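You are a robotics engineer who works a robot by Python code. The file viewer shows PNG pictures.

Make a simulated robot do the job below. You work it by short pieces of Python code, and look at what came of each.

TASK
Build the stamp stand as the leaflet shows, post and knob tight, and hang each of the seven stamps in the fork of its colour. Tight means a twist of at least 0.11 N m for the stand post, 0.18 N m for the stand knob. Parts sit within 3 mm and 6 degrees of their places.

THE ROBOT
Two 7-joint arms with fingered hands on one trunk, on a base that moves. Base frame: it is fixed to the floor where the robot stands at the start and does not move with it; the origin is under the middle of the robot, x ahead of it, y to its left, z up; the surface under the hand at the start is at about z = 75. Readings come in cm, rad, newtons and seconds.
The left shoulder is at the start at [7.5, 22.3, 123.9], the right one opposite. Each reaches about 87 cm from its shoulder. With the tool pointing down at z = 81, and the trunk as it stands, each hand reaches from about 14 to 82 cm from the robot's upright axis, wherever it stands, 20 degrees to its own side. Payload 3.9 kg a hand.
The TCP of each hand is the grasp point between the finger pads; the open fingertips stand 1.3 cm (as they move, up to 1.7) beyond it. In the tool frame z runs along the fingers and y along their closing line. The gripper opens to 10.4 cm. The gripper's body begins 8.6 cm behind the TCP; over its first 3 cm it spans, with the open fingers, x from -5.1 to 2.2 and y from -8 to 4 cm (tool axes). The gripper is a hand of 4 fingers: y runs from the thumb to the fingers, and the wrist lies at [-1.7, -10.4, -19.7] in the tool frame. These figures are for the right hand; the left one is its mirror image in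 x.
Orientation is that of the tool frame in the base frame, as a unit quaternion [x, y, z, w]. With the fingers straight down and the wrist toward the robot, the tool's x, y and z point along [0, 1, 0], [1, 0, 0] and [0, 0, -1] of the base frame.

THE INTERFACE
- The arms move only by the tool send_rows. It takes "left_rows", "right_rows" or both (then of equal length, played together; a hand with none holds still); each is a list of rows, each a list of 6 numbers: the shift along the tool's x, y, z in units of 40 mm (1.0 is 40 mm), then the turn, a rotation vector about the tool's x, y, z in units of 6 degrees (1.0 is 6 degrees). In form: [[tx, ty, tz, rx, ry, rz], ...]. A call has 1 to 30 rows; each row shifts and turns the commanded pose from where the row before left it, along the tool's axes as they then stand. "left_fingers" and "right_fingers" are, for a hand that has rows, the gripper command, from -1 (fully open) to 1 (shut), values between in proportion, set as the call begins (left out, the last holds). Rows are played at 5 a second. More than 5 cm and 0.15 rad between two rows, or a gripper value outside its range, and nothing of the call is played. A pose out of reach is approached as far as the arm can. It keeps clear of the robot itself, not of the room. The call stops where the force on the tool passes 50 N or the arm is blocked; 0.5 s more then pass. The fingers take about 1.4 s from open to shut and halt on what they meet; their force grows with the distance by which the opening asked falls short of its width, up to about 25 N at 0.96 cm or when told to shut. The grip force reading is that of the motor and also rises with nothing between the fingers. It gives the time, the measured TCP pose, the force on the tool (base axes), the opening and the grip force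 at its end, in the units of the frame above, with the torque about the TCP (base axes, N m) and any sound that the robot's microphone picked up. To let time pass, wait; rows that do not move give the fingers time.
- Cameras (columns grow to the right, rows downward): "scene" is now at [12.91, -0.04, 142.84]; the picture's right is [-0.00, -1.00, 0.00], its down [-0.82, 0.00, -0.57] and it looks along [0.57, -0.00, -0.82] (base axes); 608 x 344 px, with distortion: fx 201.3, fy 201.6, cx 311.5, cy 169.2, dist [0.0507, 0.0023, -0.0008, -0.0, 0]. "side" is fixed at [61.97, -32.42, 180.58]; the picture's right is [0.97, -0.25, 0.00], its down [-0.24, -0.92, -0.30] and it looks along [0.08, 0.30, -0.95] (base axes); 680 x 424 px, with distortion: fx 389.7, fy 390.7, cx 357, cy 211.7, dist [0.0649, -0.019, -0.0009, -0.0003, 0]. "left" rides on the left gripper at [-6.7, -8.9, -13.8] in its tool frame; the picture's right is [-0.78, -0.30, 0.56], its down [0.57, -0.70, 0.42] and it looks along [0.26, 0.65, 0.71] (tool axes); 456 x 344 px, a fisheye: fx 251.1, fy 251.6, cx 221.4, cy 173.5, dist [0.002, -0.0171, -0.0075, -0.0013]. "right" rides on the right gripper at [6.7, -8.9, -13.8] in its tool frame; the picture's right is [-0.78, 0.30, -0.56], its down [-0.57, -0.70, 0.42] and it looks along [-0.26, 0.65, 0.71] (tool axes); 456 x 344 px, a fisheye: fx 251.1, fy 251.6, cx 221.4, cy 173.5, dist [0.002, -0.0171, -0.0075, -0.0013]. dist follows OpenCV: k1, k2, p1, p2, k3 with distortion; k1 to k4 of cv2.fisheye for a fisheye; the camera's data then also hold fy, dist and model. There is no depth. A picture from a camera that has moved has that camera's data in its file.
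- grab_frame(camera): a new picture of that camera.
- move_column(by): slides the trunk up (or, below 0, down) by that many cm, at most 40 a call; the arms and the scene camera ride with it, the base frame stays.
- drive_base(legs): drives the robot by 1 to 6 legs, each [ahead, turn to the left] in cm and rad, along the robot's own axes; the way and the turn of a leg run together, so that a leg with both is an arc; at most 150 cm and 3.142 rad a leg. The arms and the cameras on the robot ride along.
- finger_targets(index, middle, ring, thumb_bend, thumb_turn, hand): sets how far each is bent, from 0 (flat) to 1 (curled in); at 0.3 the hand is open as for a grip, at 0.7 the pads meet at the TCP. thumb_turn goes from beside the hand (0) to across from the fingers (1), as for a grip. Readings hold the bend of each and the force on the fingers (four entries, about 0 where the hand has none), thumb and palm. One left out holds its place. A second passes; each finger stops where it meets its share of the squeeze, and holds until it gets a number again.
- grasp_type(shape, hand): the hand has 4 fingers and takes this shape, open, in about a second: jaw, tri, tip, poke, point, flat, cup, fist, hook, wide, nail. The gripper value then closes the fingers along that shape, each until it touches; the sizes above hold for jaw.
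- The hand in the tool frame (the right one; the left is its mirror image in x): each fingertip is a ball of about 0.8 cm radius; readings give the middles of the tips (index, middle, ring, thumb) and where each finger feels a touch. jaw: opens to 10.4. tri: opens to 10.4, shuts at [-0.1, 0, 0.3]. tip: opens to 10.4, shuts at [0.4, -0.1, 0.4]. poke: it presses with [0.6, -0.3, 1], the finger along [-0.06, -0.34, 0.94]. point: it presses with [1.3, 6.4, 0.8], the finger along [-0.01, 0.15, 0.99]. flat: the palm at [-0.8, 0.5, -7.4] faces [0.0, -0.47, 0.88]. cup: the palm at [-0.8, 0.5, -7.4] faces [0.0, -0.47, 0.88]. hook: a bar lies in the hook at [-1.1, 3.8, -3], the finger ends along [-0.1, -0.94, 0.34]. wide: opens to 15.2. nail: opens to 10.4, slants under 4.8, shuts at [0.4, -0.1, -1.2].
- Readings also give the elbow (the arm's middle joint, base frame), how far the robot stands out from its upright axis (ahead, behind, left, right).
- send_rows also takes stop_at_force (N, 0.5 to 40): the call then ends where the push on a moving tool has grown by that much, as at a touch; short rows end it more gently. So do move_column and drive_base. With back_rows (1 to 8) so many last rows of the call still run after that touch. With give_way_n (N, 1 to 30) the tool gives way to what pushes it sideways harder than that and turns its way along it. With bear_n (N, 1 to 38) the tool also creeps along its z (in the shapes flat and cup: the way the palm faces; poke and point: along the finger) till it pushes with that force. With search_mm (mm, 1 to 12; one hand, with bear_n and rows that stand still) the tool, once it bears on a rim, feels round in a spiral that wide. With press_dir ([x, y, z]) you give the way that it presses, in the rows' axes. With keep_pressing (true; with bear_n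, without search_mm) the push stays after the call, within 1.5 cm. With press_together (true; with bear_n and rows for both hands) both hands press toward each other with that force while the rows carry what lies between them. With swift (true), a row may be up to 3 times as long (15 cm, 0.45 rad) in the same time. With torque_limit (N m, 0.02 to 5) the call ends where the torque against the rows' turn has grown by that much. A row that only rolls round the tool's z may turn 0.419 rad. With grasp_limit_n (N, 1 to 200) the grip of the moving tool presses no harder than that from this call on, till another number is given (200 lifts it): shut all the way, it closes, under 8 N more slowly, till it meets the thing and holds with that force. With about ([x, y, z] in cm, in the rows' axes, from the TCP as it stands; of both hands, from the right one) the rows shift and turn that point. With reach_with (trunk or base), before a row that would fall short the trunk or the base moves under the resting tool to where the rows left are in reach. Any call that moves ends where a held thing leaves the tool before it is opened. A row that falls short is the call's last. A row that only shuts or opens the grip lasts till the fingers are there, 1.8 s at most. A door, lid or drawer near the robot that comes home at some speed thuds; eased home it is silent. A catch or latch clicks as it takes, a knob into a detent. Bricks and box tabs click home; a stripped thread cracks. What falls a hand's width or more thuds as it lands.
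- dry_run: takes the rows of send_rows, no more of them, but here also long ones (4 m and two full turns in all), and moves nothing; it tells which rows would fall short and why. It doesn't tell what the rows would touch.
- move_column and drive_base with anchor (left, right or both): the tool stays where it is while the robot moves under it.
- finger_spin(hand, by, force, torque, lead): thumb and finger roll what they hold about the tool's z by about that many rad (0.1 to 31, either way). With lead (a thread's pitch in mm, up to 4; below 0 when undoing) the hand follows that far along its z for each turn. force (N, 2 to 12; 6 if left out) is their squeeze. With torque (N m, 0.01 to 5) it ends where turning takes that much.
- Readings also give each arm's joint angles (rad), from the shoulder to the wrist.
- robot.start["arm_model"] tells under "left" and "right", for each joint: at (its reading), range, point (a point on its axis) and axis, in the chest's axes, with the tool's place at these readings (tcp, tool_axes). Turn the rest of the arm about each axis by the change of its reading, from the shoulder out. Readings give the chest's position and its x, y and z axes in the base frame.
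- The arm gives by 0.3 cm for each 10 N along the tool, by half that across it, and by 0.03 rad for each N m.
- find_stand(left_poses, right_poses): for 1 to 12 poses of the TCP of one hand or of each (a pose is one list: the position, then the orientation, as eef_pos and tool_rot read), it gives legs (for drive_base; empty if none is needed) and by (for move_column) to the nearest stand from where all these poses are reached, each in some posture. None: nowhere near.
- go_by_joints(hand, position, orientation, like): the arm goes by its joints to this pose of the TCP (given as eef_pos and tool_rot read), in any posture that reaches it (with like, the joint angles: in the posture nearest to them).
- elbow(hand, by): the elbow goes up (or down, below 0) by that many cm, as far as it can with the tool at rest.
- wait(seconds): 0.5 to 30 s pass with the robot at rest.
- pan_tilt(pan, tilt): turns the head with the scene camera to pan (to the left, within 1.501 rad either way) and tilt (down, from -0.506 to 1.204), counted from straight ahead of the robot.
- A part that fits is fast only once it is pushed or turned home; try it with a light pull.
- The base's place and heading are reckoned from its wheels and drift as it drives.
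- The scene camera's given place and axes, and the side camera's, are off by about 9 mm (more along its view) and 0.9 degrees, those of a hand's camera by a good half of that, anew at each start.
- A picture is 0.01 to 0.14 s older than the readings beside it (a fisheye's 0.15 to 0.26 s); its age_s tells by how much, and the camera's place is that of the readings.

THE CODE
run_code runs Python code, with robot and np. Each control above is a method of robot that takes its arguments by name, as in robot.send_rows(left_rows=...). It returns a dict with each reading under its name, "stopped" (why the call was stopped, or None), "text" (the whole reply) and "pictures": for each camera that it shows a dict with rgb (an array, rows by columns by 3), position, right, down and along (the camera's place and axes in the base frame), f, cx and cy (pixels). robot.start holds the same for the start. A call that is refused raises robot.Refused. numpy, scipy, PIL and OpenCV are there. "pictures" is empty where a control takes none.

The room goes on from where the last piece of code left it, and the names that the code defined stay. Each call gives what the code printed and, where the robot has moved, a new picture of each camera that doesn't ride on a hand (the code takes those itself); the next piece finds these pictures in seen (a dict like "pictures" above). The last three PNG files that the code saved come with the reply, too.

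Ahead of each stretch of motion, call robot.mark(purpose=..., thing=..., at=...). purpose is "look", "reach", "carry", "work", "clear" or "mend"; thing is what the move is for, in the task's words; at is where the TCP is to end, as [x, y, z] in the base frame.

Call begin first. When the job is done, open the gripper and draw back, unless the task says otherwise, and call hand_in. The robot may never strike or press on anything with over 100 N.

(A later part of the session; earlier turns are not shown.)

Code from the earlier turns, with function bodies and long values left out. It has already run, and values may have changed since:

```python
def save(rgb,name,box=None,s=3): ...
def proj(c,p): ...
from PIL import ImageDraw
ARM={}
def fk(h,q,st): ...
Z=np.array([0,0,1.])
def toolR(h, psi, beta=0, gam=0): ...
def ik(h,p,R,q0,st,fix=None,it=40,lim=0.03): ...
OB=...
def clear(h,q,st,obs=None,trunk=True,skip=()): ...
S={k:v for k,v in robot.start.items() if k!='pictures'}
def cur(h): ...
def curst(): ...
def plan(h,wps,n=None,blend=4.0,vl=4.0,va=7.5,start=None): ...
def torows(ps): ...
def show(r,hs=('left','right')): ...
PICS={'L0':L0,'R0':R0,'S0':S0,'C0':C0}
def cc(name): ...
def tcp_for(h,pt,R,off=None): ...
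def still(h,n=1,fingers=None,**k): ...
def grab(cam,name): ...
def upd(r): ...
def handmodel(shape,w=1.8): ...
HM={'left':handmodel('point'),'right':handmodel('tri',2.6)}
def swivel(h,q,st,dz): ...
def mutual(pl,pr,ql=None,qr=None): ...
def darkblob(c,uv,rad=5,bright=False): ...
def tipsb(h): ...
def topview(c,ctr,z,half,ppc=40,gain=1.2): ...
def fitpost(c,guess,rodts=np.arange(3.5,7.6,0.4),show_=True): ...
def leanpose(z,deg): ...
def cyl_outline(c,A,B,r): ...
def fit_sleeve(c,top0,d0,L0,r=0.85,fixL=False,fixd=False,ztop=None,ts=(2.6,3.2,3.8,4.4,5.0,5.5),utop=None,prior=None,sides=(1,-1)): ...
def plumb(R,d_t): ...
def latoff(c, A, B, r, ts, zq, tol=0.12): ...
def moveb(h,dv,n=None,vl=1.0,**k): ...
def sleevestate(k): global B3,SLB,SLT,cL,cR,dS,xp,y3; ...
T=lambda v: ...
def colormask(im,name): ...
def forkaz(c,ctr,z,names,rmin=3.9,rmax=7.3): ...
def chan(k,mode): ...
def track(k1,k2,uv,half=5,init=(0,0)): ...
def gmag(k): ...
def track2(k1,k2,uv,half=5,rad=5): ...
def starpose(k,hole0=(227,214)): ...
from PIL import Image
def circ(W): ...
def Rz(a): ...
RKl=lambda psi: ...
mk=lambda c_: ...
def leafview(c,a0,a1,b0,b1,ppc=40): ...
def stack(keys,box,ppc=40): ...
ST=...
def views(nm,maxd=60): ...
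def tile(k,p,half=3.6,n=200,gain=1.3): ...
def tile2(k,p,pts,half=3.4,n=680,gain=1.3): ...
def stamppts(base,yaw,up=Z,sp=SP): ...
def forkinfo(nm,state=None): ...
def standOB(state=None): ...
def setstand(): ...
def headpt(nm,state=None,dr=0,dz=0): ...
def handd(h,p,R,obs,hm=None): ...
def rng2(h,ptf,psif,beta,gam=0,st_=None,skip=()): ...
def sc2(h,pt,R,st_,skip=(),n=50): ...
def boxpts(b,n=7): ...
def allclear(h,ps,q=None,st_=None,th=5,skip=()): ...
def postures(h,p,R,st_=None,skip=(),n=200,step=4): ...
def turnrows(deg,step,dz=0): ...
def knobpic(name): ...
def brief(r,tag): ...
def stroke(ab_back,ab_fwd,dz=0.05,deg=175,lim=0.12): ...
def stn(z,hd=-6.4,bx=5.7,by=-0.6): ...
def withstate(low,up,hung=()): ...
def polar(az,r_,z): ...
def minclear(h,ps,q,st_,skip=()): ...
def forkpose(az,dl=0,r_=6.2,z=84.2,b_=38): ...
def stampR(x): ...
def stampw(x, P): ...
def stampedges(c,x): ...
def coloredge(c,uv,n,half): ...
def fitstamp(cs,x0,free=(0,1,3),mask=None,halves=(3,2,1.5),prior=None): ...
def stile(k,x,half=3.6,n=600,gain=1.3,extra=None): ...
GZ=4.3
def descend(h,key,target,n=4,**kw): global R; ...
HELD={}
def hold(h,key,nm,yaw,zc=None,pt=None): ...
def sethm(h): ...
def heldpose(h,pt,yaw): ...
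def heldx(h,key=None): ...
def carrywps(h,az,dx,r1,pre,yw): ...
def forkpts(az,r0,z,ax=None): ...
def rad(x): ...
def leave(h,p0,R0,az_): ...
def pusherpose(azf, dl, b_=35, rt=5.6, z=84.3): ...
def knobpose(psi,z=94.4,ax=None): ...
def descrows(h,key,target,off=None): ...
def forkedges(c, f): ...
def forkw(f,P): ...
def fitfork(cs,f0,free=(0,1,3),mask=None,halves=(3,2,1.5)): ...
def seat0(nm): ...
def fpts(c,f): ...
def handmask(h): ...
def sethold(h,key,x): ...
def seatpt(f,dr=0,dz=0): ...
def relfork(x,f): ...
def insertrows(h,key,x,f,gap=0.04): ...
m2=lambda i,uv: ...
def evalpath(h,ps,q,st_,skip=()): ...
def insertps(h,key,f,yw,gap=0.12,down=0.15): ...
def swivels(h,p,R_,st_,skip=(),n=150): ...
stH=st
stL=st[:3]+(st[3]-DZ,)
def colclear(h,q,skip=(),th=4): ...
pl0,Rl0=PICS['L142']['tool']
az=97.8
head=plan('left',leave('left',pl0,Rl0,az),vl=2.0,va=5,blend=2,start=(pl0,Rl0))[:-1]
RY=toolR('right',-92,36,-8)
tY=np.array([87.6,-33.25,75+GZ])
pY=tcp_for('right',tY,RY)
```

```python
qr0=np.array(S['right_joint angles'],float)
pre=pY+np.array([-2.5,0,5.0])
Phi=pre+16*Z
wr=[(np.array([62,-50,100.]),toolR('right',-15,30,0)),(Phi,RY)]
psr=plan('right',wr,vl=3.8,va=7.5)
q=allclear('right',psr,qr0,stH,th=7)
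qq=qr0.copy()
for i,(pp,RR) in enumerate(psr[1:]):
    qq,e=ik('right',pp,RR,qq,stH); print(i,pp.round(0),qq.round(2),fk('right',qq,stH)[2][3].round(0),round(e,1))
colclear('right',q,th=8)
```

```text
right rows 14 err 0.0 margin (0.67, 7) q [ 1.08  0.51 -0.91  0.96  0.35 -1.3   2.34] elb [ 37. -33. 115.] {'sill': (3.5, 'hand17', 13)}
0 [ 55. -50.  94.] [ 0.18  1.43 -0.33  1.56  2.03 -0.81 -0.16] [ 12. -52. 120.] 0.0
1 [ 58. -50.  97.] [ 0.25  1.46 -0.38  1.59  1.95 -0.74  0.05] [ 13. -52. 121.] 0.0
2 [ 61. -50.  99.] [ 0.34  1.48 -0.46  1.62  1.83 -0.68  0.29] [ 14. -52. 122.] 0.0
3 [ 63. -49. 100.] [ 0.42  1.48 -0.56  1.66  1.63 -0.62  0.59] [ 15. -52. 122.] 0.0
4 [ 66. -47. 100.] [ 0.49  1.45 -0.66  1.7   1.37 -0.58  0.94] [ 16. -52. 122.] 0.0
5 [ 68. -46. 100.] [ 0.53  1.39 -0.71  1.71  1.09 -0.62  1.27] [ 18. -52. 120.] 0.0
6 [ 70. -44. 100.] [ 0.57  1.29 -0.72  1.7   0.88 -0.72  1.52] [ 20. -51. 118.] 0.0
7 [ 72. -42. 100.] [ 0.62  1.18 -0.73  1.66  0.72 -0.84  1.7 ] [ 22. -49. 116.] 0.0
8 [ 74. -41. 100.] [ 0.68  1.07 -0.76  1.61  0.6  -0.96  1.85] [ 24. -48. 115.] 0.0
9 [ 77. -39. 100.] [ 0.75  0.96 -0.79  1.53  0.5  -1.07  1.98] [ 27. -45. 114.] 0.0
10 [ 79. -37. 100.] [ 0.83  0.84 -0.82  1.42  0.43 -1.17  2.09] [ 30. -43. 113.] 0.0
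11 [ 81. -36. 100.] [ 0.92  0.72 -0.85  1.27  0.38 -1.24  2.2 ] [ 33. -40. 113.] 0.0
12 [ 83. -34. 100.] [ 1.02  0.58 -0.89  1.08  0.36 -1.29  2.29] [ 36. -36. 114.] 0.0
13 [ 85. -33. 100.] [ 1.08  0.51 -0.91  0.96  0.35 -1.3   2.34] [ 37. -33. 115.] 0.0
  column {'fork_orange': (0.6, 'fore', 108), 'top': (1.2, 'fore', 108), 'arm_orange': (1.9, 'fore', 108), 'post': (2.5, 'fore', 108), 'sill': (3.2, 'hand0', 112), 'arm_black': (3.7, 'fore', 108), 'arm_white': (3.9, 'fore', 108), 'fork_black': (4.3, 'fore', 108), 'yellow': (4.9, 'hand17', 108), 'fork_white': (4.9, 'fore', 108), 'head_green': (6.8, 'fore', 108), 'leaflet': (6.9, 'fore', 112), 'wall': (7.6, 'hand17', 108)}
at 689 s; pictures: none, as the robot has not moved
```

```python
qYh=swivel('right',q,stH,7); print(qYh.round(2),fk('right',qYh,stH)[2][3].round(1)); colclear('right',qYh,th=8)
psd=plan('right',[(pY+[-0.3,0,3.3],RY),(pY,RY)],vl=1.5,start=(pre,RY)); qg=allclear('right',psd,qYh,stL,th=7,skip=('yellow',))
ql0=np.array(S['left_joint angles'],float); print('ql0',ql0.round(2),fk('left',ql0,stH)[2][3].round(0)); print(head, az)
HMl_save=HM['left'].copy(); HM['left']=handmodel('tip',1.8)
RO=toolR('left',76,14,-2); tO=np.array([78.03,31.1,75+GZ]); pO=tcp_for('left',tO,RO)
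for W_,psiW,bW in [((66,20,113),60,16),((66,24,113),70,14),((64,26,112),76,14),((68,28,113),76,14)]:
    wl=head+[(np.array([60,-24,101.]),toolR('left',15,24,0)),(np.array([66,-5,105.]),toolR('left',35,20,0)),(np.array(W_,float),toolR('left',psiW,bW,0))]
    psl=plan('left',wl,vl=3.8,va=7.5); ql=allclear('left',psl,ql0,stH,th=4,skip=('head_green','fork_green','block_green')); colclear('left',ql,th=6)
    for dz in (6,12,18):
        q2=swivel('left',ql,stH,dz); print('   dz',dz,q2.round(2),fk('left',q2,stH)[2][3].round(0),end=''); colclear('left',q2,th=6)
```

```text
[ 1.33  0.68 -1.48  1.05  0.79 -1.18  2.58] [ 38.1 -35.8 121.7]
  column {'sill': (3.2, 'hand0', 112), 'top': (3.6, 'fore', 108), 'yellow': (4.9, 'hand17', 108), 'post': (5.5, 'fore', 108), 'fork_orange': (5.5, 'fore', 108), 'arm_orange': (5.9, 'fore', 108), 'fork_white': (6.7, 'fore', 108), 'arm_white': (6.8, 'fore', 108), 'arm_black': (7.0, 'fore', 108), 'wall': (7.6, 'hand17', 108), 'fork_black': (7.8, 'fore', 108)}
right rows 6 err 0.0 margin (0.43, 7) q [ 1.3   0.44 -1.54  0.66  0.83 -1.01  2.51] elb [ 40. -30. 102.] {'fork_orange': (3.0, 'fore', 5), 'top': (3.2, 'fore', 4), 'sill': (3.8, 'hand0', 1), 'table': (3.8, 'hand13', 5), 'arm_orange': (4.4, 'fore', 5), 'post': (4.8, 'fore', 5), 'wall': (5.1, 'hand17', 4), 'arm_white': (6.1, 'fore', 5), 'arm_black': (6.2, 'fore', 5), 'fork_white': (6.3, 'fore', 2)}
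ql0 [ 0.82 -0.02 -1.4   1.36  0.08 -1.25  2.1 ] [ 36.  12. 104.]
[(array([ 50.23567344, -31.37538075,  85.23008803]), array([[-1.36458853e-01,  9.90645378e-01, -8.46252110e-04],
       [ 8.84693538e-01,  1.21479793e-01, -4.50066666e-01],
       [-4.45753660e-01, -6.21642546e-02, -8.92994558e-01]])), (array([ 50.19076438, -31.04753667,  86.11250318]), array([[-1.36458853e-01,  9.90645378e-01, -8.46252110e-04],
       [ 8.84693538e-01,  1.21479793e-01, -4.50066666e-01],
       [-4.45753660e-01, -6.21642546e-02, -8.92994558e-01]])), (array([ 50.16858255, -30.37049063,  87.86896184]), array([[-1.36458853e-01,  9.90645378e-01, -8.46252110e-04],
       [ 8.84693538e-01,  1.21479793e-01, -4.50066666e-01],
       [-4.45753660e-01, -6.21642546e-02, -8.92994558e-01]])), (array([ 50.21809505, -29.67080529,  89.61654658]), array([[-1.36458853e-01,  9.90645378e-01, -8.46252110e-04],
       [ 8.84693538e-01,  1.21479793e-01, -4.50066666e-01],
       [-4.45753660e-01, -6.21642546e-02, -8.92994558e-01]])), (array([ 50.30981157, -28.95779296,  91.35890755]), array([[-1.36458853e-01,  9.90645378e-01, -8.46252110e-04],
       [ 8.84693538e-01,  1.21479793e-01, -4.50066666e-01],
       [-4.45753660e-01, -6.21642546e-02, -8.92994558e-01]]))] 97.8
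left rows 19 err 0.3 margin (0.03, 6) q [ 0.82  1.13 -0.63  2.15  0.75 -1.98  2.08] elb [ 36.  41. 119.] {'fork_orange': (1.8, 'hand18', 0), 'leaflet': (2.3, 'hand5', 3)}
  column {'leaflet': (2.3, 'fore', 108)}
   dz 6 [ 1.02  1.32 -0.87  2.18  0.93 -1.83  2.22] [ 35.  43. 125.]  column {'leaflet': (5.2, 'fore', 108)}
   dz 12 [ 1.35  1.44 -1.25  2.21  1.05 -1.67  2.31] [ 34.  43. 131.]  column {'leaflet': (5.9, 'fore', 108)}
   dz 18 [ 1.82  1.47 -1.77  2.22  1.15 -1.5   2.39] [ 33.  42. 137.]  column {}
left rows 20 err 0.4 margin (0.03, 6) q [ 0.92  1.27 -0.75  2.11  0.9  -1.98  2.23] elb [ 35.  43. 123.] {'fork_orange': (1.8, 'hand18', 0), 'leaflet': (2.3, 'hand5', 3)}
  column {'leaflet': (4.2, 'fore', 108)}
   dz 6 [ 1.21  1.42 -1.09  2.14  1.06 -1.82  2.34] [ 34.  43. 129.]  column {}
   dz 12 [ 1.66  1.49 -1.6   2.16  1.18 -1.65  2.42] [ 33.  43. 135.]  column {}
   dz 18 [ 2.15  1.43 -2.15  2.16  1.29 -1.46  2.48] [ 32.  40. 141.]  column {}
left rows 21 err 0.5 margin (0.03, 6) q [ 0.92  1.36 -0.79  2.18  0.97 -1.98  2.37] elb [ 33.  44. 124.] {'fork_orange': (1.8, 'hand18', 0), 'leaflet': (2.3, 'hand5', 3)}
  column {'leaflet': (4.6, 'fore', 108)}
   dz 6 [ 1.27  1.5  -1.18  2.21  1.12 -1.82  2.46] [ 32.  44. 130.]  column {'leaflet': (5.5, 'fore', 108)}
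   dz 12 [ 1.81  1.54 -1.79  2.22  1.22 -1.64  2.53] [ 32.  43. 136.]  column {'leaflet': (5.6, 'fore', 108)}
   dz 18 [ 2.3   1.43 -2.35  2.21  1.33 -1.44  2.59] [ 31.  40. 142.]  column {'leaflet': (5.7, 'fore', 108)}
left rows 21 err 0.4 margin (0.03, 6) q [ 0.9   1.26 -0.71  2.    0.86 -1.98  2.21] elb [ 35.  43. 122.] {'fork_orange': (1.8, 'hand18', 0), 'leaflet': (2.3, 'hand5', 3)}
  column {'leaflet': (4.1, 'fore', 108)}
   dz 6 [ 1.17  1.42 -1.06  2.03  1.04 -1.82  2.32] [ 34.  44. 128.]  column {}
   dz 12 [ 1.62  1.49 -1.58  2.05  1.18 -1.65  2.4 ] [ 33.  43. 134.]  column {}
   dz 18 [ 2.12  1.44 -2.16  2.05  1.3  -1.46  2.46] [ 32.  40. 140.]  column {}
at 689 s; pictures: none, as the robot has not moved
```

```python
for dz in (9,11,13):
    qYh=swivel('right',q,stH,dz); print('dz',dz,qYh.round(2),fk('right',qYh,stH)[2][3].round(1)); colclear('right',qYh,th=7)
    qg=allclear('right',psd,qYh,stL,th=6,skip=('yellow',))
print()
headw=[(head[2][0],Rl0),(head[4][0],Rl0)]
for W_,psiW,bW,gW in [((68,28,112),76,14,15),((68,30,111),76,14,20),((66,32,111),76,14,20),((68,32,113),76,14,22)]:
    wl=[(np.array([61,-23,101.]),toolR('left',15,24,4)),(np.array([67,-5,104.]),toolR('left',35,20,10)),(np.array(W_,float),toolR('left',psiW,bW,gW))]
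    psl=head+plan('left',wl,vl=3.8,va=7.5,start=head[-1])[1:]; ql=allclear('left',psl,ql0,stH,th=4,skip=('head_green','fork_green','block_green')); colclear('left',ql,th=7)
    pso=plan('left',[(pO+[-6,0,7],RO),(pO+[-0.5,0,3.3],RO),(pO,RO)],start=psl[-1],vl=3.0); qo=allclear('left',pso,ql,stH,th=5,skip=('orange',))
```

```text
dz 9 [ 1.41  0.69 -1.64  1.07  0.89 -1.13  2.64] [ 38.4 -35.6 123.7]
  column {'sill': (3.2, 'hand0', 112), 'top': (4.7, 'fore', 108), 'yellow': (4.9, 'hand17', 108), 'post': (6.6, 'fore', 108), 'fork_orange': (6.7, 'fore', 108)}
right rows 6 err 0.0 margin (0.38, 7) q [ 1.35  0.46 -1.68  0.68  0.94 -0.98  2.55] elb [ 40. -30. 104.] {'sill': (3.8, 'hand0', 1), 'table': (3.8, 'hand13', 5), 'top': (3.9, 'fore', 5), 'fork_orange': (3.9, 'fore', 5), 'wall': (5.1, 'hand17', 4), 'arm_orange': (5.1, 'fore', 5), 'post': (5.6, 'fore', 5)}
dz 11 [ 1.5   0.69 -1.81  1.09  1.01 -1.06  2.7 ] [ 38.7 -35.  125.9]
  column {'sill': (3.2, 'hand0', 112), 'yellow': (4.9, 'hand17', 108), 'top': (6.0, 'fore', 108)}
right rows 6 err 0.0 margin (0.32, 7) q [ 1.4   0.46 -1.83  0.7   1.06 -0.94  2.59] elb [ 40. -30. 105.] {'sill': (3.8, 'hand0', 1), 'table': (3.8, 'hand13', 5), 'top': (4.8, 'fore', 5), 'fork_orange': (4.9, 'fore', 5), 'wall': (5.1, 'hand17', 4)}
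dz 13 [ 1.59  0.67 -1.98  1.1   1.12 -0.99  2.75] [ 39.1 -34.1 127.9]
  column {'sill': (3.2, 'hand0', 112), 'yellow': (4.9, 'hand17', 108)}
right rows 6 err 0.0 margin (0.27, 7) q [ 1.46  0.45 -1.98  0.72  1.18 -0.9   2.63] elb [ 40. -29. 106.] {'sill': (3.8, 'hand0', 1), 'table': (3.8, 'hand13', 5), 'wall': (5.1, 'hand17', 4), 'top': (5.8, 'fore', 5)}

left rows 24 err 1.5 margin (0.03, 6) q [ 1.27  1.32 -1.27  2.03  0.85 -1.98  2.43] elb [ 36.  42. 128.] {'fork_orange': (1.8, 'hand18', 0), 'leaflet': (2.0, 'hand5', 6), 'arm_green': (3.7, 'hand17', 0)}
  column {'leaflet': (2.8, 'fore', 108)}
left rows 13 err 0.0 margin (0.06, 6) q [ 0.95  0.86 -1.47  1.14  0.72 -1.13  2.39] elb [ 40.  35. 114.] {'leaflet': (2.4, 'fore', 12), 'wall': (2.4, 'hand17', 12), 'rbox': (3.3, 'hand13', 12), 'sill': (3.4, 'hand0', 9), 'bbox': (4.5, 'hand13', 10)}
left rows 24 err 1.7 margin (0.03, 6) q [ 1.28  1.34 -1.37  2.03  0.78 -1.98  2.45] elb [ 36.  42. 128.] {'fork_orange': (1.8, 'hand18', 0), 'leaflet': (2.1, 'hand5', 6), 'arm_green': (3.7, 'hand17', 0)}
  column {'leaflet': (1.1, 'fore', 108)}
left rows 13 err 0.0 margin (0.06, 6) q [ 0.97  0.87 -1.51  1.15  0.75 -1.12  2.41] elb [ 40.  35. 115.] {'wall': (2.4, 'hand17', 12), 'leaflet': (2.6, 'fore', 12), 'rbox': (3.3, 'hand13', 12), 'sill': (3.3, 'hand0', 9), 'bbox': (4.5, 'hand13', 10)}
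left rows 25 err 1.7 margin (0.03, 6) q [ 1.19  1.42 -1.28  2.11  0.75 -1.98  2.43] elb [ 34.  44. 128.] {'fork_orange': (1.8, 'hand18', 0), 'leaflet': (2.0, 'hand5', 6), 'arm_green': (3.7, 'hand17', 0)}
  column {'leaflet': (0.1, 'fore', 108)}
left rows 13 err 0.0 margin (0.06, 6) q [ 0.94  0.86 -1.45  1.14  0.71 -1.14  2.38] elb [ 40.  35. 114.] {'leaflet': (2.3, 'fore', 12), 'wall': (2.4, 'hand17', 12), 'rbox': (3.3, 'hand13', 12), 'sill': (3.4, 'hand0', 9), 'bbox': (4.5, 'hand13', 10)}
left rows 25 err 1.7 margin (0.03, 6) q [ 1.3   1.38 -1.37  2.03  0.76 -1.98  2.4 ] elb [ 35.  42. 129.] {'fork_orange': (1.8, 'hand18', 0), 'leaflet': (2.0, 'hand5', 6), 'arm_green': (3.7, 'hand17', 0)}
  column {'leaflet': (2.2, 'fore', 108)}
left rows 14 err 0.0 margin (0.06, 6) q [ 0.97  0.87 -1.52  1.15  0.75 -1.12  2.41] elb [ 40.  35. 115.] {'wall': (2.4, 'hand17', 13), 'leaflet': (2.7, 'fore', 13), 'rbox': (3.3, 'hand13', 13), 'sill': (3.3, 'hand0', 10), 'bbox': (4.5, 'hand13', 11)}
at 689 s; pictures: none, as the robot has not moved
```

```python
def colmin(h,q,skip=()):
    w=(99,)
    for z in (stH[3],(stH[3]+stL[3])/2,stL[3]): w=min(w,clear(h,q,stH[:3]+(z,),trunk=False,skip=skip))
    return w
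res_=[]
qh_=ql0.copy()
for pp,RR in head[1:]: qh_,_=ik('left',pp,RR,qh_,stH)
mid_=[(np.array([62.5,-24,100.5]),toolR('left',15,24,-4)),(np.array([68.5,-5,103.]),toolR('left',35,20,-8))]
psm=plan('left',mid_,vl=3.8,start=head[-1]); qm_=allclear('left',psm,qh_,stH,th=5)
for W_ in [(70,24,110),(70,28,110),(70,28,113),(72,30,112),(68,32,112),(72,20,112)]:
  for psiW in (56,76):
    for bW in (0,14):
      for gW in (-10,-25):
        ps_=plan('left',[(np.array(W_,float),toolR('left',psiW,bW,gW))],vl=6,va=12,start=psm[-1]); qq,w,mm,me=minclear('left',ps_,qm_,stH)
        cm=colmin('left',qq)
        pso=plan('left',[(pO+[-6,0,7],RO),(pO+[-0.5,0,3.3],RO),(pO,RO)],start=ps_[-1],vl=5,va=12); qo,wo,mo,eo=minclear('left',pso,qq,stH,skip=('orange','wall','table','sill','rbox'))
        res_.append((W_,psiW,bW,gW,w,mm,me,cm,wo,fk('left',qq,stH)[2][3].round(0),fk('left',qo,stH)[2][3].round(0)))
for r_ in sorted(res_,key=lambda o:-min(o[7][0],o[4][0],o[5][0]*25))[:16]: print(*r_)
```

```text
left rows 11 err 0.0 margin (0.3, 6) q [ 0.87  0.49 -0.82  1.78  0.43 -1.7   1.84] elb [ 41.  26. 109.] {'leaflet': (2.4, 'hand5', 1), 'fork_orange': (2.9, 'hand19', 0)}
(68, 32, 112) 56 14 -10 (3.9, 'leaflet', 'fore') (0.15, 6) 0.0 (4.6, 'leaflet', 'fore') (-1.7, 'leaflet', 'fore') [ 32.  43. 114.] [ 36.  31. 106.]
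(70, 28, 110) 56 14 -25 (3.9, 'leaflet', 'fore') (0.14, 6) 0.0 (3.0, 'sill', 'hand6') (-1.8, 'leaflet', 'fore') [ 35.  40. 113.] [ 36.  31. 106.]
(70, 28, 113) 56 14 -10 (3.9, 'leaflet', 'fore') (0.11, 6) 0.0 (3.0, 'leaflet', 'fore') (-1.7, 'leaflet', 'fore') [ 35.  40. 114.] [ 36.  31. 106.]
(68, 32, 112) 56 14 -25 (3.9, 'leaflet', 'fore') (0.1, 6) 0.0 (4.5, 'sill', 'hand6') (-1.8, 'leaflet', 'fore') [ 33.  42. 114.] [ 36.  31. 106.]
(70, 24, 110) 56 14 -25 (3.9, 'leaflet', 'fore') (0.1, 6) 0.0 (2.4, 'leaflet', 'fore') (-1.8, 'leaflet', 'fore') [ 36.  38. 113.] [ 36.  31. 106.]
(70, 28, 113) 56 14 -25 (3.9, 'leaflet', 'fore') (0.07, 6) 0.0 (3.3, 'sill', 'hand16') (-1.8, 'leaflet', 'fore') [ 36.  40. 114.] [ 36.  31. 106.]
(70, 28, 110) 56 14 -10 (3.9, 'leaflet', 'fore') (0.17, 6) 0.0 (1.7, 'leaflet', 'fore') (-1.7, 'leaflet', 'fore') [ 34.  41. 113.] [ 36.  31. 106.]
(72, 30, 112) 56 14 -10 (3.8, 'leaflet', 'fore') (0.18, 6) 0.0 (1.6, 'sill', 'hand16') (-1.7, 'leaflet', 'fore') [ 35.  41. 115.] [ 36.  31. 106.]
(72, 30, 112) 56 14 -25 (3.8, 'leaflet', 'fore') (0.14, 6) 0.0 (1.0, 'sill', 'hand16') (-1.7, 'leaflet', 'fore') [ 36.  40. 115.] [ 36.  31. 106.]
(72, 20, 112) 56 14 -25 (3.8, 'leaflet', 'fore') (0.07, 6) 0.0 (0.9, 'leaflet', 'fore') (-1.7, 'leaflet', 'fore') [ 39.  35. 114.] [ 36.  31. 106.]
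(70, 24, 110) 56 0 -10 (3.9, 'leaflet', 'fore') (0.03, 6) 0.0 (2.2, 'leaflet', 'fore') (-0.8, 'leaflet', 'fore') [ 38.  39. 119.] [ 37.  33. 108.]
(70, 24, 110) 56 0 -25 (3.9, 'leaflet', 'fore') (0.03, 6) 0.0 (2.7, 'sill', 'hand6') (-0.8, 'leaflet', 'fore') [ 39.  38. 119.] [ 37.  33. 108.]
(70, 24, 110) 76 0 -10 (3.8, 'leaflet', 'fore') (0.03, 6) 0.1 (3.3, 'sill', 'hand0') (1.1, 'leaflet', 'fore') [ 39.  39. 124.] [ 38.  35. 112.]
(70, 24, 110) 76 0 -25 (3.8, 'leaflet', 'fore') (0.03, 6) 0.0 (2.7, 'sill', 'hand0') (0.1, 'leaflet', 'fore') [ 39.  39. 121.] [ 38.  34. 110.]
(70, 24, 110) 76 14 -10 (3.8, 'leaflet', 'fore') (0.03, 6) 0.1 (0.9, 'leaflet', 'fore') (-0.6, 'leaflet', 'fore') [ 37.  40. 117.] [ 37.  33. 108.]
(70, 24, 110) 76 14 -25 (3.8, 'leaflet', 'fore') (0.03, 6) 0.0 (1.4, 'leaflet', 'fore') (-1.3, 'leaflet', 'fore') [ 36.  38. 113.] [ 36.  32. 107.]
at 689 s; pictures: none, as the robot has not moved
```

```python
mid_=[(np.array([55.5,-27.8,98.5]),toolR('left',8,26,0)),(np.array([64,-24,101.]),toolR('left',15,24,-4)),(np.array([69,-5,104.]),toolR('left',30,20,-8))]
for W_,att in [((68,31,111),(56,14,-10)),((68,31,109),(56,14,-10)),((68,30,108),(60,14,-6)),((67,30,107),(60,14,-6))]:
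    psl=head+plan('left',mid_+[(np.array(W_,float),toolR('left',*att))],vl=3.8,start=head[-1])[1:]
    ql=allclear('left',psl,ql0,stH,th=4.5,skip=('head_green','fork_green','block_green'))
    for dz in (14,20,26):
        q2=swivel('left',ql,stH,dz); print('   dz',dz,q2.round(2),fk('left',q2,stH)[2][3].round(0),end=''); colclear('left',q2,th=8)
        pso=plan('left',[(pO+[-6,0,7],RO),(pO+[-0.5,0,3.3],RO),(pO,RO)],start=psl[-1],vl=3.5); print('      ',end=''); qo=allclear('left',pso,q2,stH,th=5,skip=('orange','table'))
```

```text
left rows 25 err 0.0 margin (0.16, 6) q [ 0.5   1.05 -0.15  1.95  0.75 -1.84  1.58] elb [ 31.  43. 113.] {'fork_orange': (1.8, 'hand18', 0), 'leaflet': (3.7, 'fore', 12), 'arm_green': (3.7, 'hand17', 0)}
   dz 14 [ 0.8   1.58 -0.71  2.02  1.17 -1.45  1.84] [ 28.  47. 127.]  column {'sill': (5.4, 'hand16', 114), 'lwall': (6.7, 'fore', 108), 'leaflet': (7.2, 'fore', 108)}
      left rows 11 err 0.0 margin (0.5, 4) q [ 0.79  0.8  -1.17  1.1   0.55 -1.21  2.27] elb [ 38.  34. 111.] {'leaflet': (0.6, 'fore', 10), 'wall': (2.4, 'hand17', 10), 'rbox': (3.3, 'hand13', 10), 'sill': (3.4, 'hand0', 8), 'bbox': (4.4, 'hand13', 8)}
   dz 20 [ 1.44  1.7  -1.45  2.05  1.26 -1.27  1.9 ] [ 28.  46. 133.]  column {'sill': (5.4, 'hand16', 114), 'lwall': (7.4, 'fore', 108), 'leaflet': (7.8, 'fore', 108)}
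      left rows 11 err 0.0 margin (0.46, 4) q [ 1.08  0.88 -1.7   1.16  0.85 -1.06  2.48] elb [ 41.  34. 117.] {'wall': (2.4, 'hand17', 10), 'rbox': (3.3, 'hand13', 10), 'leaflet': (3.4, 'fore', 10), 'sill': (3.4, 'hand0', 8), 'bbox': (4.4, 'hand13', 8)}
   dz 26 [ 2.27  1.62 -2.4   2.04  1.34 -1.07  1.95] [ 28.  44. 139.]  column {'sill': (5.4, 'hand16', 114)}
      left rows 11 err 0.0 margin (0.11, 3) q [ 1.42  0.76 -2.35  1.2   1.21 -0.8   2.68] elb [ 44.  29. 123.] {'wall': (2.4, 'hand17', 10), 'rbox': (3.3, 'hand13', 10), 'sill': (3.4, 'hand0', 8), 'bbox': (4.4, 'hand13', 8), 'leaflet': (4.9, 'fore', 6)}
left rows 25 err 0.0 margin (0.2, 6) q [ 0.46  1.05 -0.17  1.96  0.73 -1.8   1.59] elb [ 31.  43. 113.] {'fork_orange': (1.8, 'hand18', 0), 'leaflet': (3.7, 'fore', 12), 'arm_green': (3.7, 'hand17', 0)}
   dz 14 [ 0.76  1.57 -0.72  2.02  1.13 -1.41  1.86] [ 28.  47. 127.]  column {'sill': (5.4, 'hand16', 116), 'leaflet': (5.6, 'fore', 108), 'lwall': (6.6, 'fore', 108)}
      left rows 11 err 0.0 margin (0.49, 4) q [ 0.79  0.79 -1.16  1.1   0.54 -1.21  2.26] elb [ 38.  34. 111.] {'leaflet': (0.5, 'fore', 10), 'wall': (2.4, 'hand17', 10), 'rbox': (3.3, 'hand13', 10), 'sill': (3.5, 'hand0', 7), 'bbox': (4.4, 'hand13', 8)}
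   dz 20 [ 1.38  1.69 -1.43  2.06  1.22 -1.24  1.93] [ 28.  46. 133.]  column {'sill': (5.4, 'hand16', 116), 'leaflet': (6.1, 'fore', 108), 'lwall': (7.4, 'fore', 108)}
      left rows 11 err 0.0 margin (0.46, 4) q [ 1.06  0.88 -1.67  1.16  0.83 -1.07  2.46] elb [ 41.  34. 117.] {'wall': (2.4, 'hand17', 10), 'leaflet': (3.3, 'fore', 10), 'rbox': (3.3, 'hand13', 10), 'sill': (3.5, 'hand0', 7), 'bbox': (4.4, 'hand13', 8)}
   dz 26 [ 2.2   1.62 -2.38  2.04  1.3  -1.04  1.99] [ 28.  44. 139.]  column {'sill': (5.4, 'hand16', 116), 'leaflet': (6.2, 'fore', 108)}
      left rows 11 err 0.0 margin (0.14, 3) q [ 1.41  0.77 -2.33  1.2   1.19 -0.81  2.67] elb [ 44.  30. 123.] {'wall': (2.4, 'hand17', 10), 'rbox': (3.3, 'hand13', 10), 'sill': (3.5, 'hand0', 7), 'bbox': (4.4, 'hand13', 8), 'leaflet': (4.9, 'fore', 6)}
left rows 25 err 0.0 margin (0.17, 6) q [ 0.47  1.03 -0.26  1.99  0.62 -1.83  1.71] elb [ 31.  42. 112.] {'fork_orange': (1.8, 'hand18', 0), 'leaflet': (3.7, 'fore', 12), 'arm_green': (3.7, 'hand17', 0)}
   dz 14 [ 0.83  1.53 -0.83  2.06  1.02 -1.48  2.01] [ 29.  46. 126.]  column {'leaflet': (3.5, 'fore', 108), 'sill': (6.0, 'hand16', 118), 'lwall': (7.5, 'fore', 108)}
      left rows 11 err 0.0 margin (0.46, 4) q [ 0.81  0.81 -1.21  1.11  0.57 -1.2   2.28] elb [ 38.  34. 111.] {'leaflet': (0.8, 'fore', 10), 'wall': (2.4, 'hand17', 10), 'rbox': (3.3, 'hand13', 10), 'sill': (3.5, 'hand0', 7), 'bbox': (4.5, 'hand13', 8)}
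   dz 20 [ 1.38  1.64 -1.47  2.09  1.11 -1.32  2.1 ] [ 29.  46. 132.]  column {'leaflet': (4.0, 'fore', 108), 'sill': (6.0, 'hand16', 118)}
      left rows 11 err 0.0 margin (0.43, 4) q [ 1.06  0.88 -1.68  1.16  0.84 -1.07  2.47] elb [ 41.  34. 117.] {'wall': (2.4, 'hand17', 10), 'leaflet': (3.3, 'fore', 10), 'rbox': (3.3, 'hand13', 10), 'sill': (3.5, 'hand0', 7), 'bbox': (4.5, 'hand13', 8)}
   dz 26 [ 2.1   1.58 -2.29  2.09  1.18 -1.13  2.18] [ 29.  43. 138.]  column {'leaflet': (4.1, 'fore', 108), 'sill': (6.0, 'hand16', 118)}
      left rows 11 err 0.0 margin (0.22, 3) q [ 1.38  0.79 -2.27  1.19  1.16 -0.83  2.65] elb [ 44.  30. 122.] {'wall': (2.4, 'hand17', 10), 'rbox': (3.3, 'hand13', 10), 'sill': (3.5, 'hand0', 7), 'bbox': (4.5, 'hand13', 8), 'leaflet': (4.8, 'fore', 6)}
left rows 25 err 0.0 margin (0.18, 6) q [ 0.42  1.03 -0.24  2.03  0.61 -1.82  1.72] elb [ 30.  43. 112.] {'fork_orange': (1.8, 'hand18', 0), 'leaflet': (3.7, 'fore', 12), 'arm_green': (3.7, 'hand17', 0)}
   dz 14 [ 0.75  1.54 -0.77  2.1   0.99 -1.48  2.03] [ 29.  47. 126.]  column {'leaflet': (2.2, 'fore', 108), 'sill': (6.9, 'hand16', 118), 'lwall': (7.0, 'fore', 108)}
      left rows 10 err 0.0 margin (0.43, 4) q [ 0.79  0.8  -1.17  1.1   0.55 -1.21  2.27] elb [ 38.  34. 111.] {'leaflet': (0.6, 'fore', 9), 'wall': (2.4, 'hand17', 9), 'rbox': (3.3, 'hand13', 9), 'sill': (3.4, 'hand0', 7), 'bbox': (4.4, 'hand13', 7)}
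   dz 20 [ 1.3   1.66 -1.41  2.13  1.08 -1.31  2.12] [ 29.  46. 132.]  column {'leaflet': (2.7, 'fore', 108), 'sill': (6.9, 'hand16', 120), 'lwall': (7.8, 'fore', 108)}
      left rows 10 err 0.0 margin (0.4, 4) q [ 1.03  0.88 -1.63  1.16  0.81 -1.08  2.45] elb [ 41.  34. 116.] {'wall': (2.4, 'hand17', 9), 'leaflet': (3.1, 'fore', 9), 'rbox': (3.3, 'hand13', 9), 'sill': (3.4, 'hand0', 7), 'bbox': (4.4, 'hand13', 7)}
   dz 26 [ 2.08  1.61 -2.29  2.12  1.14 -1.13  2.2 ] [ 29.  44. 138.]  column {'leaflet': (2.7, 'fore', 108), 'sill': (6.9, 'hand16', 118)}
      left rows 10 err 0.0 margin (0.23, 3) q [ 1.38  0.79 -2.26  1.19  1.15 -0.84  2.65] elb [ 44.  30. 122.] {'wall': (2.4, 'hand17', 9), 'rbox': (3.3, 'hand13', 9), 'sill': (3.4, 'hand0', 7), 'bbox': (4.4, 'hand13', 7), 'leaflet': (4.6, 'fore', 5)}
at 689 s; pictures: none, as the robot has not moved
```

```python
robot.mark(purpose='clear',thing='green stamp',at=[50.3,-31.4,85.2])
still('left',2,fingers=0.34)
grab('left','L143'); grab('right','R143')
fG=seat0('green'); print(fG)
xg=heldx('left','L142'); print('held est',xg.round(2))
x,e,n=fitstamp([cc('R143')],np.r_[xg[:4],0,0],free=(0,1,3,4,5),prior=[0.3,0.3,0.3,6,4,4]); print(x.round(2),e,n,rad(x))
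ims=[stile('R143',x),stile('L143',x)]
o=Image.new('RGB',(1200,600)); [o.paste(im,(600*i,0)) for i,im in enumerate(ims)]; o.save('a.png')
```

```text
t 690.9 stopped None
left [ 50.3  -31.39  85.13] psi 7.0 z [-0.002 -0.452 -0.892] F [-0.4, -0.5, -0.3] T [0.01, 0.0, -0.01] w 3.49 gf 0.1 ff [0.0, 0.1, 0.0, 0.0, 0.0, 0.1]
   q [ 0.824 -0.019 -1.401  1.361  0.08  -1.246  2.098] elb [35.79, 12.34, 104.46] (0.9, 'head_green', 'hand19') chest z 124.06
   left_mean force : [-0.07, 0.06, 0.39]
   right_mean force : [0.14, 0.0, -0.08]
   left joints allow a turn about the tool's z of : [2.618, -0.349]
   tips [[-0.83, 2.4, 0.34], [1.11, -0.27, -4.52], [2.97, -0.74, -5.41], [-0.07, -2.6, 0.28]]
[ 50.21749324 -32.19857384  84.3         97.8       ]
held est [ 50.17 -31.97  85.24   7.79   0.09   0.15]
[ 50.16 -32.13  85.24  10.08   1.38  -1.36] 0.3491832041215429 126 (np.float64(5.327848113523434), np.float64(98.31678033154054))
at 691 s; pictures: scene, side, a.png
```

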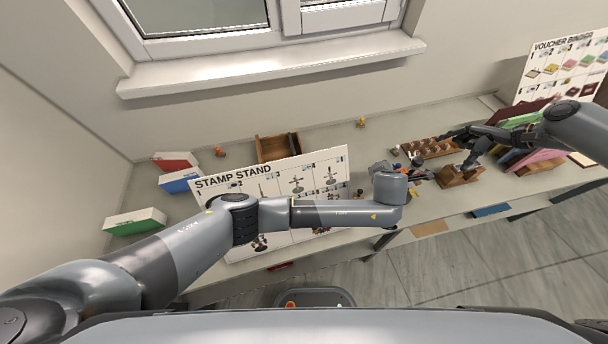

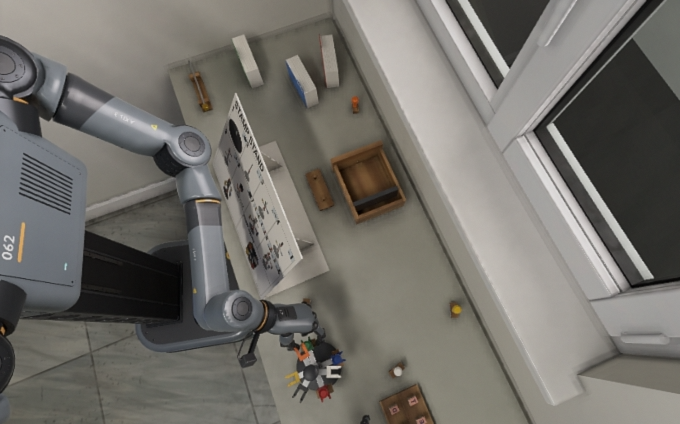

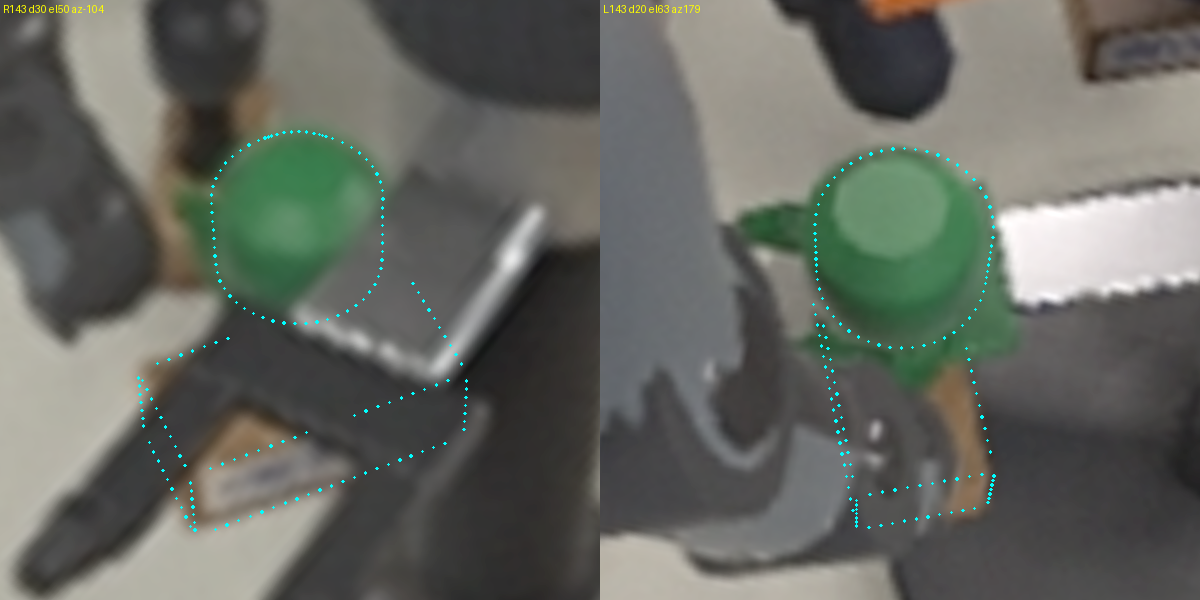

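```python
HELD.pop('left',None); HM['left']=handmodel('tip',1.8)
pl0,Rl0=cur('left')
head=plan('left',[(pl0+Rz(97.8)[:,0]*0.9+Z*2.4,Rl0),(pl0+Rz(97.8)[:,0]*2.4+Z*6.2,Rl0)],vl=2.0,blend=1.0)
WL=(np.array([68,31,110.]),toolR('left',56,14,-10))
tail=plan('left',mid_+[WL],vl=4.0,start=head[-1])
psl=head+tail[1:]
ql=allclear('left',psl,None,stH,th=4.5,skip=('head_green','fork_green','block_green'))
wr=[(np.array([60,-51,100.]),toolR('right',-12,30,0)),(Phi,RY)]
nL=len(psl)-1; lag=6
psr=[cur('right')]*lag+plan('right',wr,n=nL-lag,vl=3.8)
q=allclear('right',psr,None,stH,th=7); mutual(psl,psr); print(len(psl),len(psr))
rl,rr=torows(psl),torows(psr)
print(max(np.linalg.norm(np.array(rl)[:,:3],axis=1))*4,max(np.linalg.norm(np.array(rr)[:,3:],axis=1))*6)
d=robot.dry_run(left_rows=rl,right_rows=rr); print(d['text'][:600])
```

```text
left rows 25 err 0.0 margin (0.18, 6) q [ 0.48  1.05 -0.16  1.96  0.74 -1.82  1.58] elb [ 31.  43. 113.] {'fork_orange': (1.8, 'hand19', 2), 'arm_green': (3.5, 'hand17', 0), 'leaflet': (3.7, 'fore', 13), 'head_blue': (4.4, 'hand17', 0)}
right rows 25 err 0.0 margin (0.67, 7) q [ 1.07  0.5  -0.89  0.95  0.35 -1.3   2.33] elb [ 37. -33. 115.] {'sill': (3.4, 'hand17', 24)}
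mutual (16.8, 0, 'hand0', 'hand0')
26 26
3.9557068454217594 5.247519346621818
every row is in reach
left fingertips at the last pose, as now bent (base frame): [[70.1, 32.4, 109.3], [66.4, 32.7, 114.0], [64.6, 33.6, 114.4], [66.5, 28.9, 110.0]]
right fingertips at the last pose, as now bent (base frame): [[85.9, -39.1, 100.2], [80.8, -33.5, 103.5], [78.8, -33.2, 103.0], [84.2, -27.4, 101.0]]
at 691 s; pictures: scene, side
```

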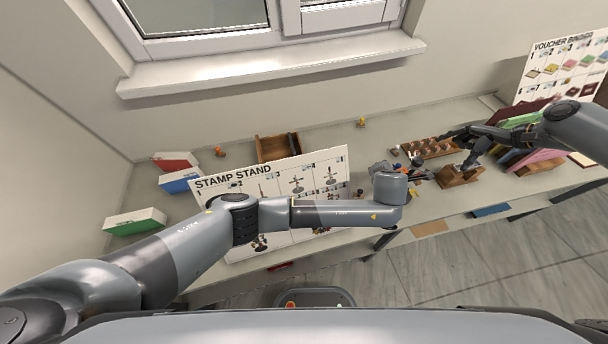

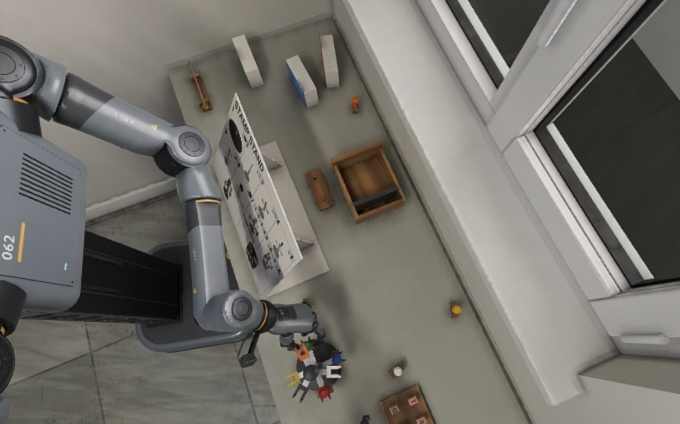

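```python
robot.mark(purpose='reach',thing='yellow stamp',at=[float(v) for v in Phi.round(1)])
r=upd(robot.send_rows(left_rows=rl,right_rows=rr,right_fingers=0.34)); show(r)
grab('right','R144'); grab('left','L144')
save(PICS['R144']['rgb'],'a.png',s=2); save(PICS['L144']['rgb'],'b.png',s=2)
```

```text
t 696.8 stopped None
left [ 67.98  30.87 109.8 ] psi 53.5 z [ 0.099 -0.276 -0.956] F [0.5, 0.2, 0.7] T [-0.01, 0.01, 0.0] w 3.53 gf 0.1 ff [0.0, 0.0, 0.0, 0.0, 0.0, 0.0]
   q [ 0.482  1.133 -0.211  1.976  0.817 -1.772  1.641] elb [30.53, 44.13, 115.2] (6.6, 'sill', 'hand17') chest z 124.1
right [ 84.37 -33.45 100.23] psi -87.2 z [ 0.589  0.119 -0.799] F [-0.2, -0.2, -0.9] T [0.01, -0.02, -0.02] w 3.4 gf 0.1 ff [0.0, 0.0, 0.1, 0.1, 0.0, 0.0]
   q [ 1.051  0.503 -0.862  0.977  0.316 -1.309  2.325] elb [36.93, -33.55, 114.21] (3.6, 'sill', 'hand17') chest z 124.1
   left joints allow a turn about the tool's z of : [4.189, -1.571]
   right joints allow a turn about the tool's z of : [0.524, -2.618]
at 697 s; pictures: scene, side, a.png, b.png
```

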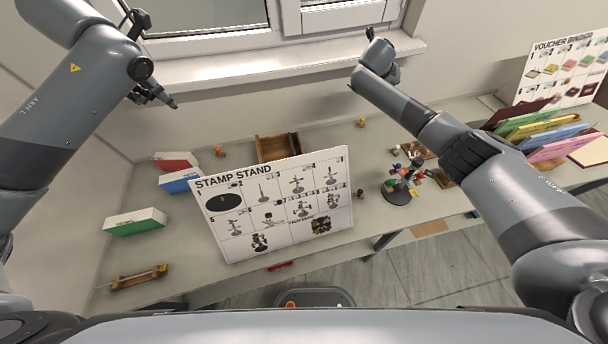

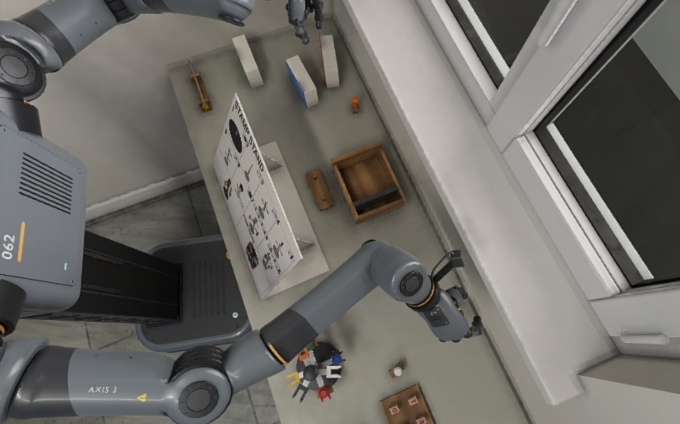

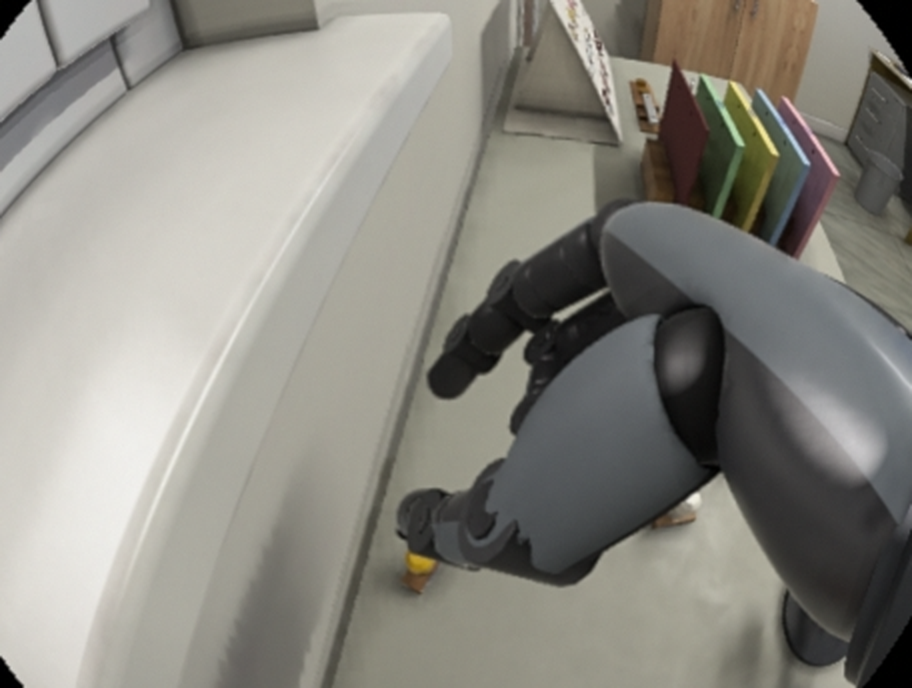

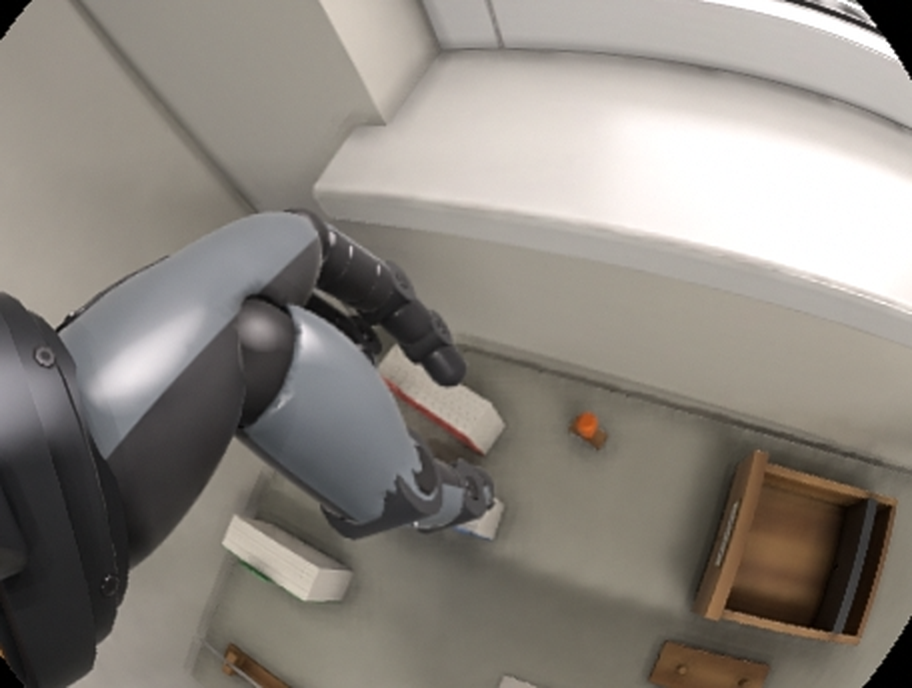

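```python
def ovl(key,boxes,name,s=2,pts=None):
    c=cc(key); im=Image.fromarray(c['rgb']).resize((c['rgb'].shape[1]*s,c['rgb'].shape[0]*s),Image.BICUBIC); D_=ImageDraw.Draw(im)
    for k in boxes:
        ctr_,hf,Rb=OB[k]
        for a_ in range(3):
            o_=[i for i in range(3) if i!=a_]
            for s1 in(-1,1):
                for s2 in(-1,1):
                    t_=np.linspace(-1,1,int(max(4,hf[a_]*1.5))); L_=np.zeros((len(t_),3)); L_[:,a_]=t_*hf[a_]; L_[:,o_[0]]=s1*hf[o_[0]]; L_[:,o_[1]]=s2*hf[o_[1]]
                    Pw=ctr_+L_@Rb.T; ok=(Pw-np.array(c['position']))@np.array(c['along'])>1
                    if ok.any():
                        for u_,v_ in proj(c,Pw[ok]): D_.ellipse([(u_+.5)*s-1.2,(v_+.5)*s-1.2,(u_+.5)*s+1.2,(v_+.5)*s+1.2],fill=(255,0,0))
    if pts is not None:
        for u_,v_ in proj(c,np.array(pts)): D_.ellipse([(u_+.5)*s-2,(v_+.5)*s-2,(u_+.5)*s+2,(v_+.5)*s+2],fill=(0,255,255))
    im.save(name)
ovl('R144',['sill','yellow'],'a.png'); ovl('L144',['sill','orange','rbox'],'b.png')
qr_=np.array(S['right_joint angles']); ql_=np.array(S['left_joint angles'])
for dz in (13,14):
    q2=swivel('right',qr_,curst(),dz); print(q2.round(2),fk('right',q2,stH)[2][3].round(0)); colclear('right',q2,th=7); allclear('right',psd,q2,stL,th=6,skip=('yellow',))
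for dz in (18,20):
    q2=swivel('left',ql_,curst(),dz); print(q2.round(2),fk('left',q2,stH)[2][3].round(0)); colclear('left',q2,th=8)
    pso=plan('left',[(pO+[-6,0,7],RO),(pO+[-0.5,0,3.3],RO),(pO,RO)],vl=3.5); qo=allclear('left',pso,q2,stH,th=5,skip=('orange','table'))
```

```text
[ 1.55  0.7  -1.9   1.12  1.05 -1.02  2.74] [ 39. -35. 127.]
  column {'sill': (3.6, 'hand0', 112), 'yellow': (5.0, 'hand17', 108), 'top': (6.6, 'fore', 108)}
right rows 6 err 0.0 margin (0.29, 7) q [ 1.43  0.46 -1.91  0.71  1.13 -0.92  2.61] elb [ 40. -30. 105.] {'sill': (3.8, 'hand0', 1), 'table': (3.8, 'hand13', 5), 'wall': (5.1, 'hand17', 4), 'top': (5.4, 'fore', 5), 'fork_orange': (5.5, 'fore', 5)}
[ 1.6   0.69 -1.99  1.13  1.11 -0.99  2.77] [ 39. -34. 128.]
  column {'sill': (3.6, 'hand0', 112), 'yellow': (5.0, 'hand17', 108)}
right rows 6 err 0.0 margin (0.27, 7) q [ 1.46  0.45 -1.99  0.72  1.19 -0.9   2.63] elb [ 40. -29. 106.] {'sill': (3.8, 'hand0', 1), 'table': (3.8, 'hand13', 5), 'wall': (5.1, 'hand17', 4), 'top': (5.8, 'fore', 5)}
[ 1.39  1.7  -1.42  2.06  1.24 -1.26  1.92] [ 28.  46. 133.]
  column {'sill': (5.6, 'hand16', 116), 'leaflet': (6.7, 'fore', 108), 'lwall': (7.4, 'fore', 108)}
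left rows 11 err 0.0 margin (0.46, 4) q [ 1.06  0.88 -1.67  1.16  0.83 -1.07  2.46] elb [ 41.  34. 117.] {'wall': (2.4, 'hand17', 10), 'leaflet': (3.3, 'fore', 10), 'rbox': (3.3, 'hand13', 10), 'sill': (3.4, 'hand0', 8), 'bbox': (4.4, 'hand13', 8)}
[ 1.7   1.7  -1.78  2.06  1.26 -1.2   1.94] [ 28.  45. 135.]
  column {'sill': (5.6, 'hand16', 116), 'leaflet': (6.8, 'fore', 108), 'lwall': (7.9, 'fore', 108)}
left rows 11 err 0.0 margin (0.37, 7) q [ 1.21  0.86 -1.94  1.18  0.98 -0.97  2.56] elb [ 42.  33. 119.] {'wall': (2.4, 'hand17', 10), 'rbox': (3.3, 'hand13', 10), 'sill': (3.4, 'hand0', 8), 'leaflet': (4.4, 'fore', 10), 'bbox': (4.4, 'hand13', 8)}
at 697 s; pictures: a.png, b.png
```

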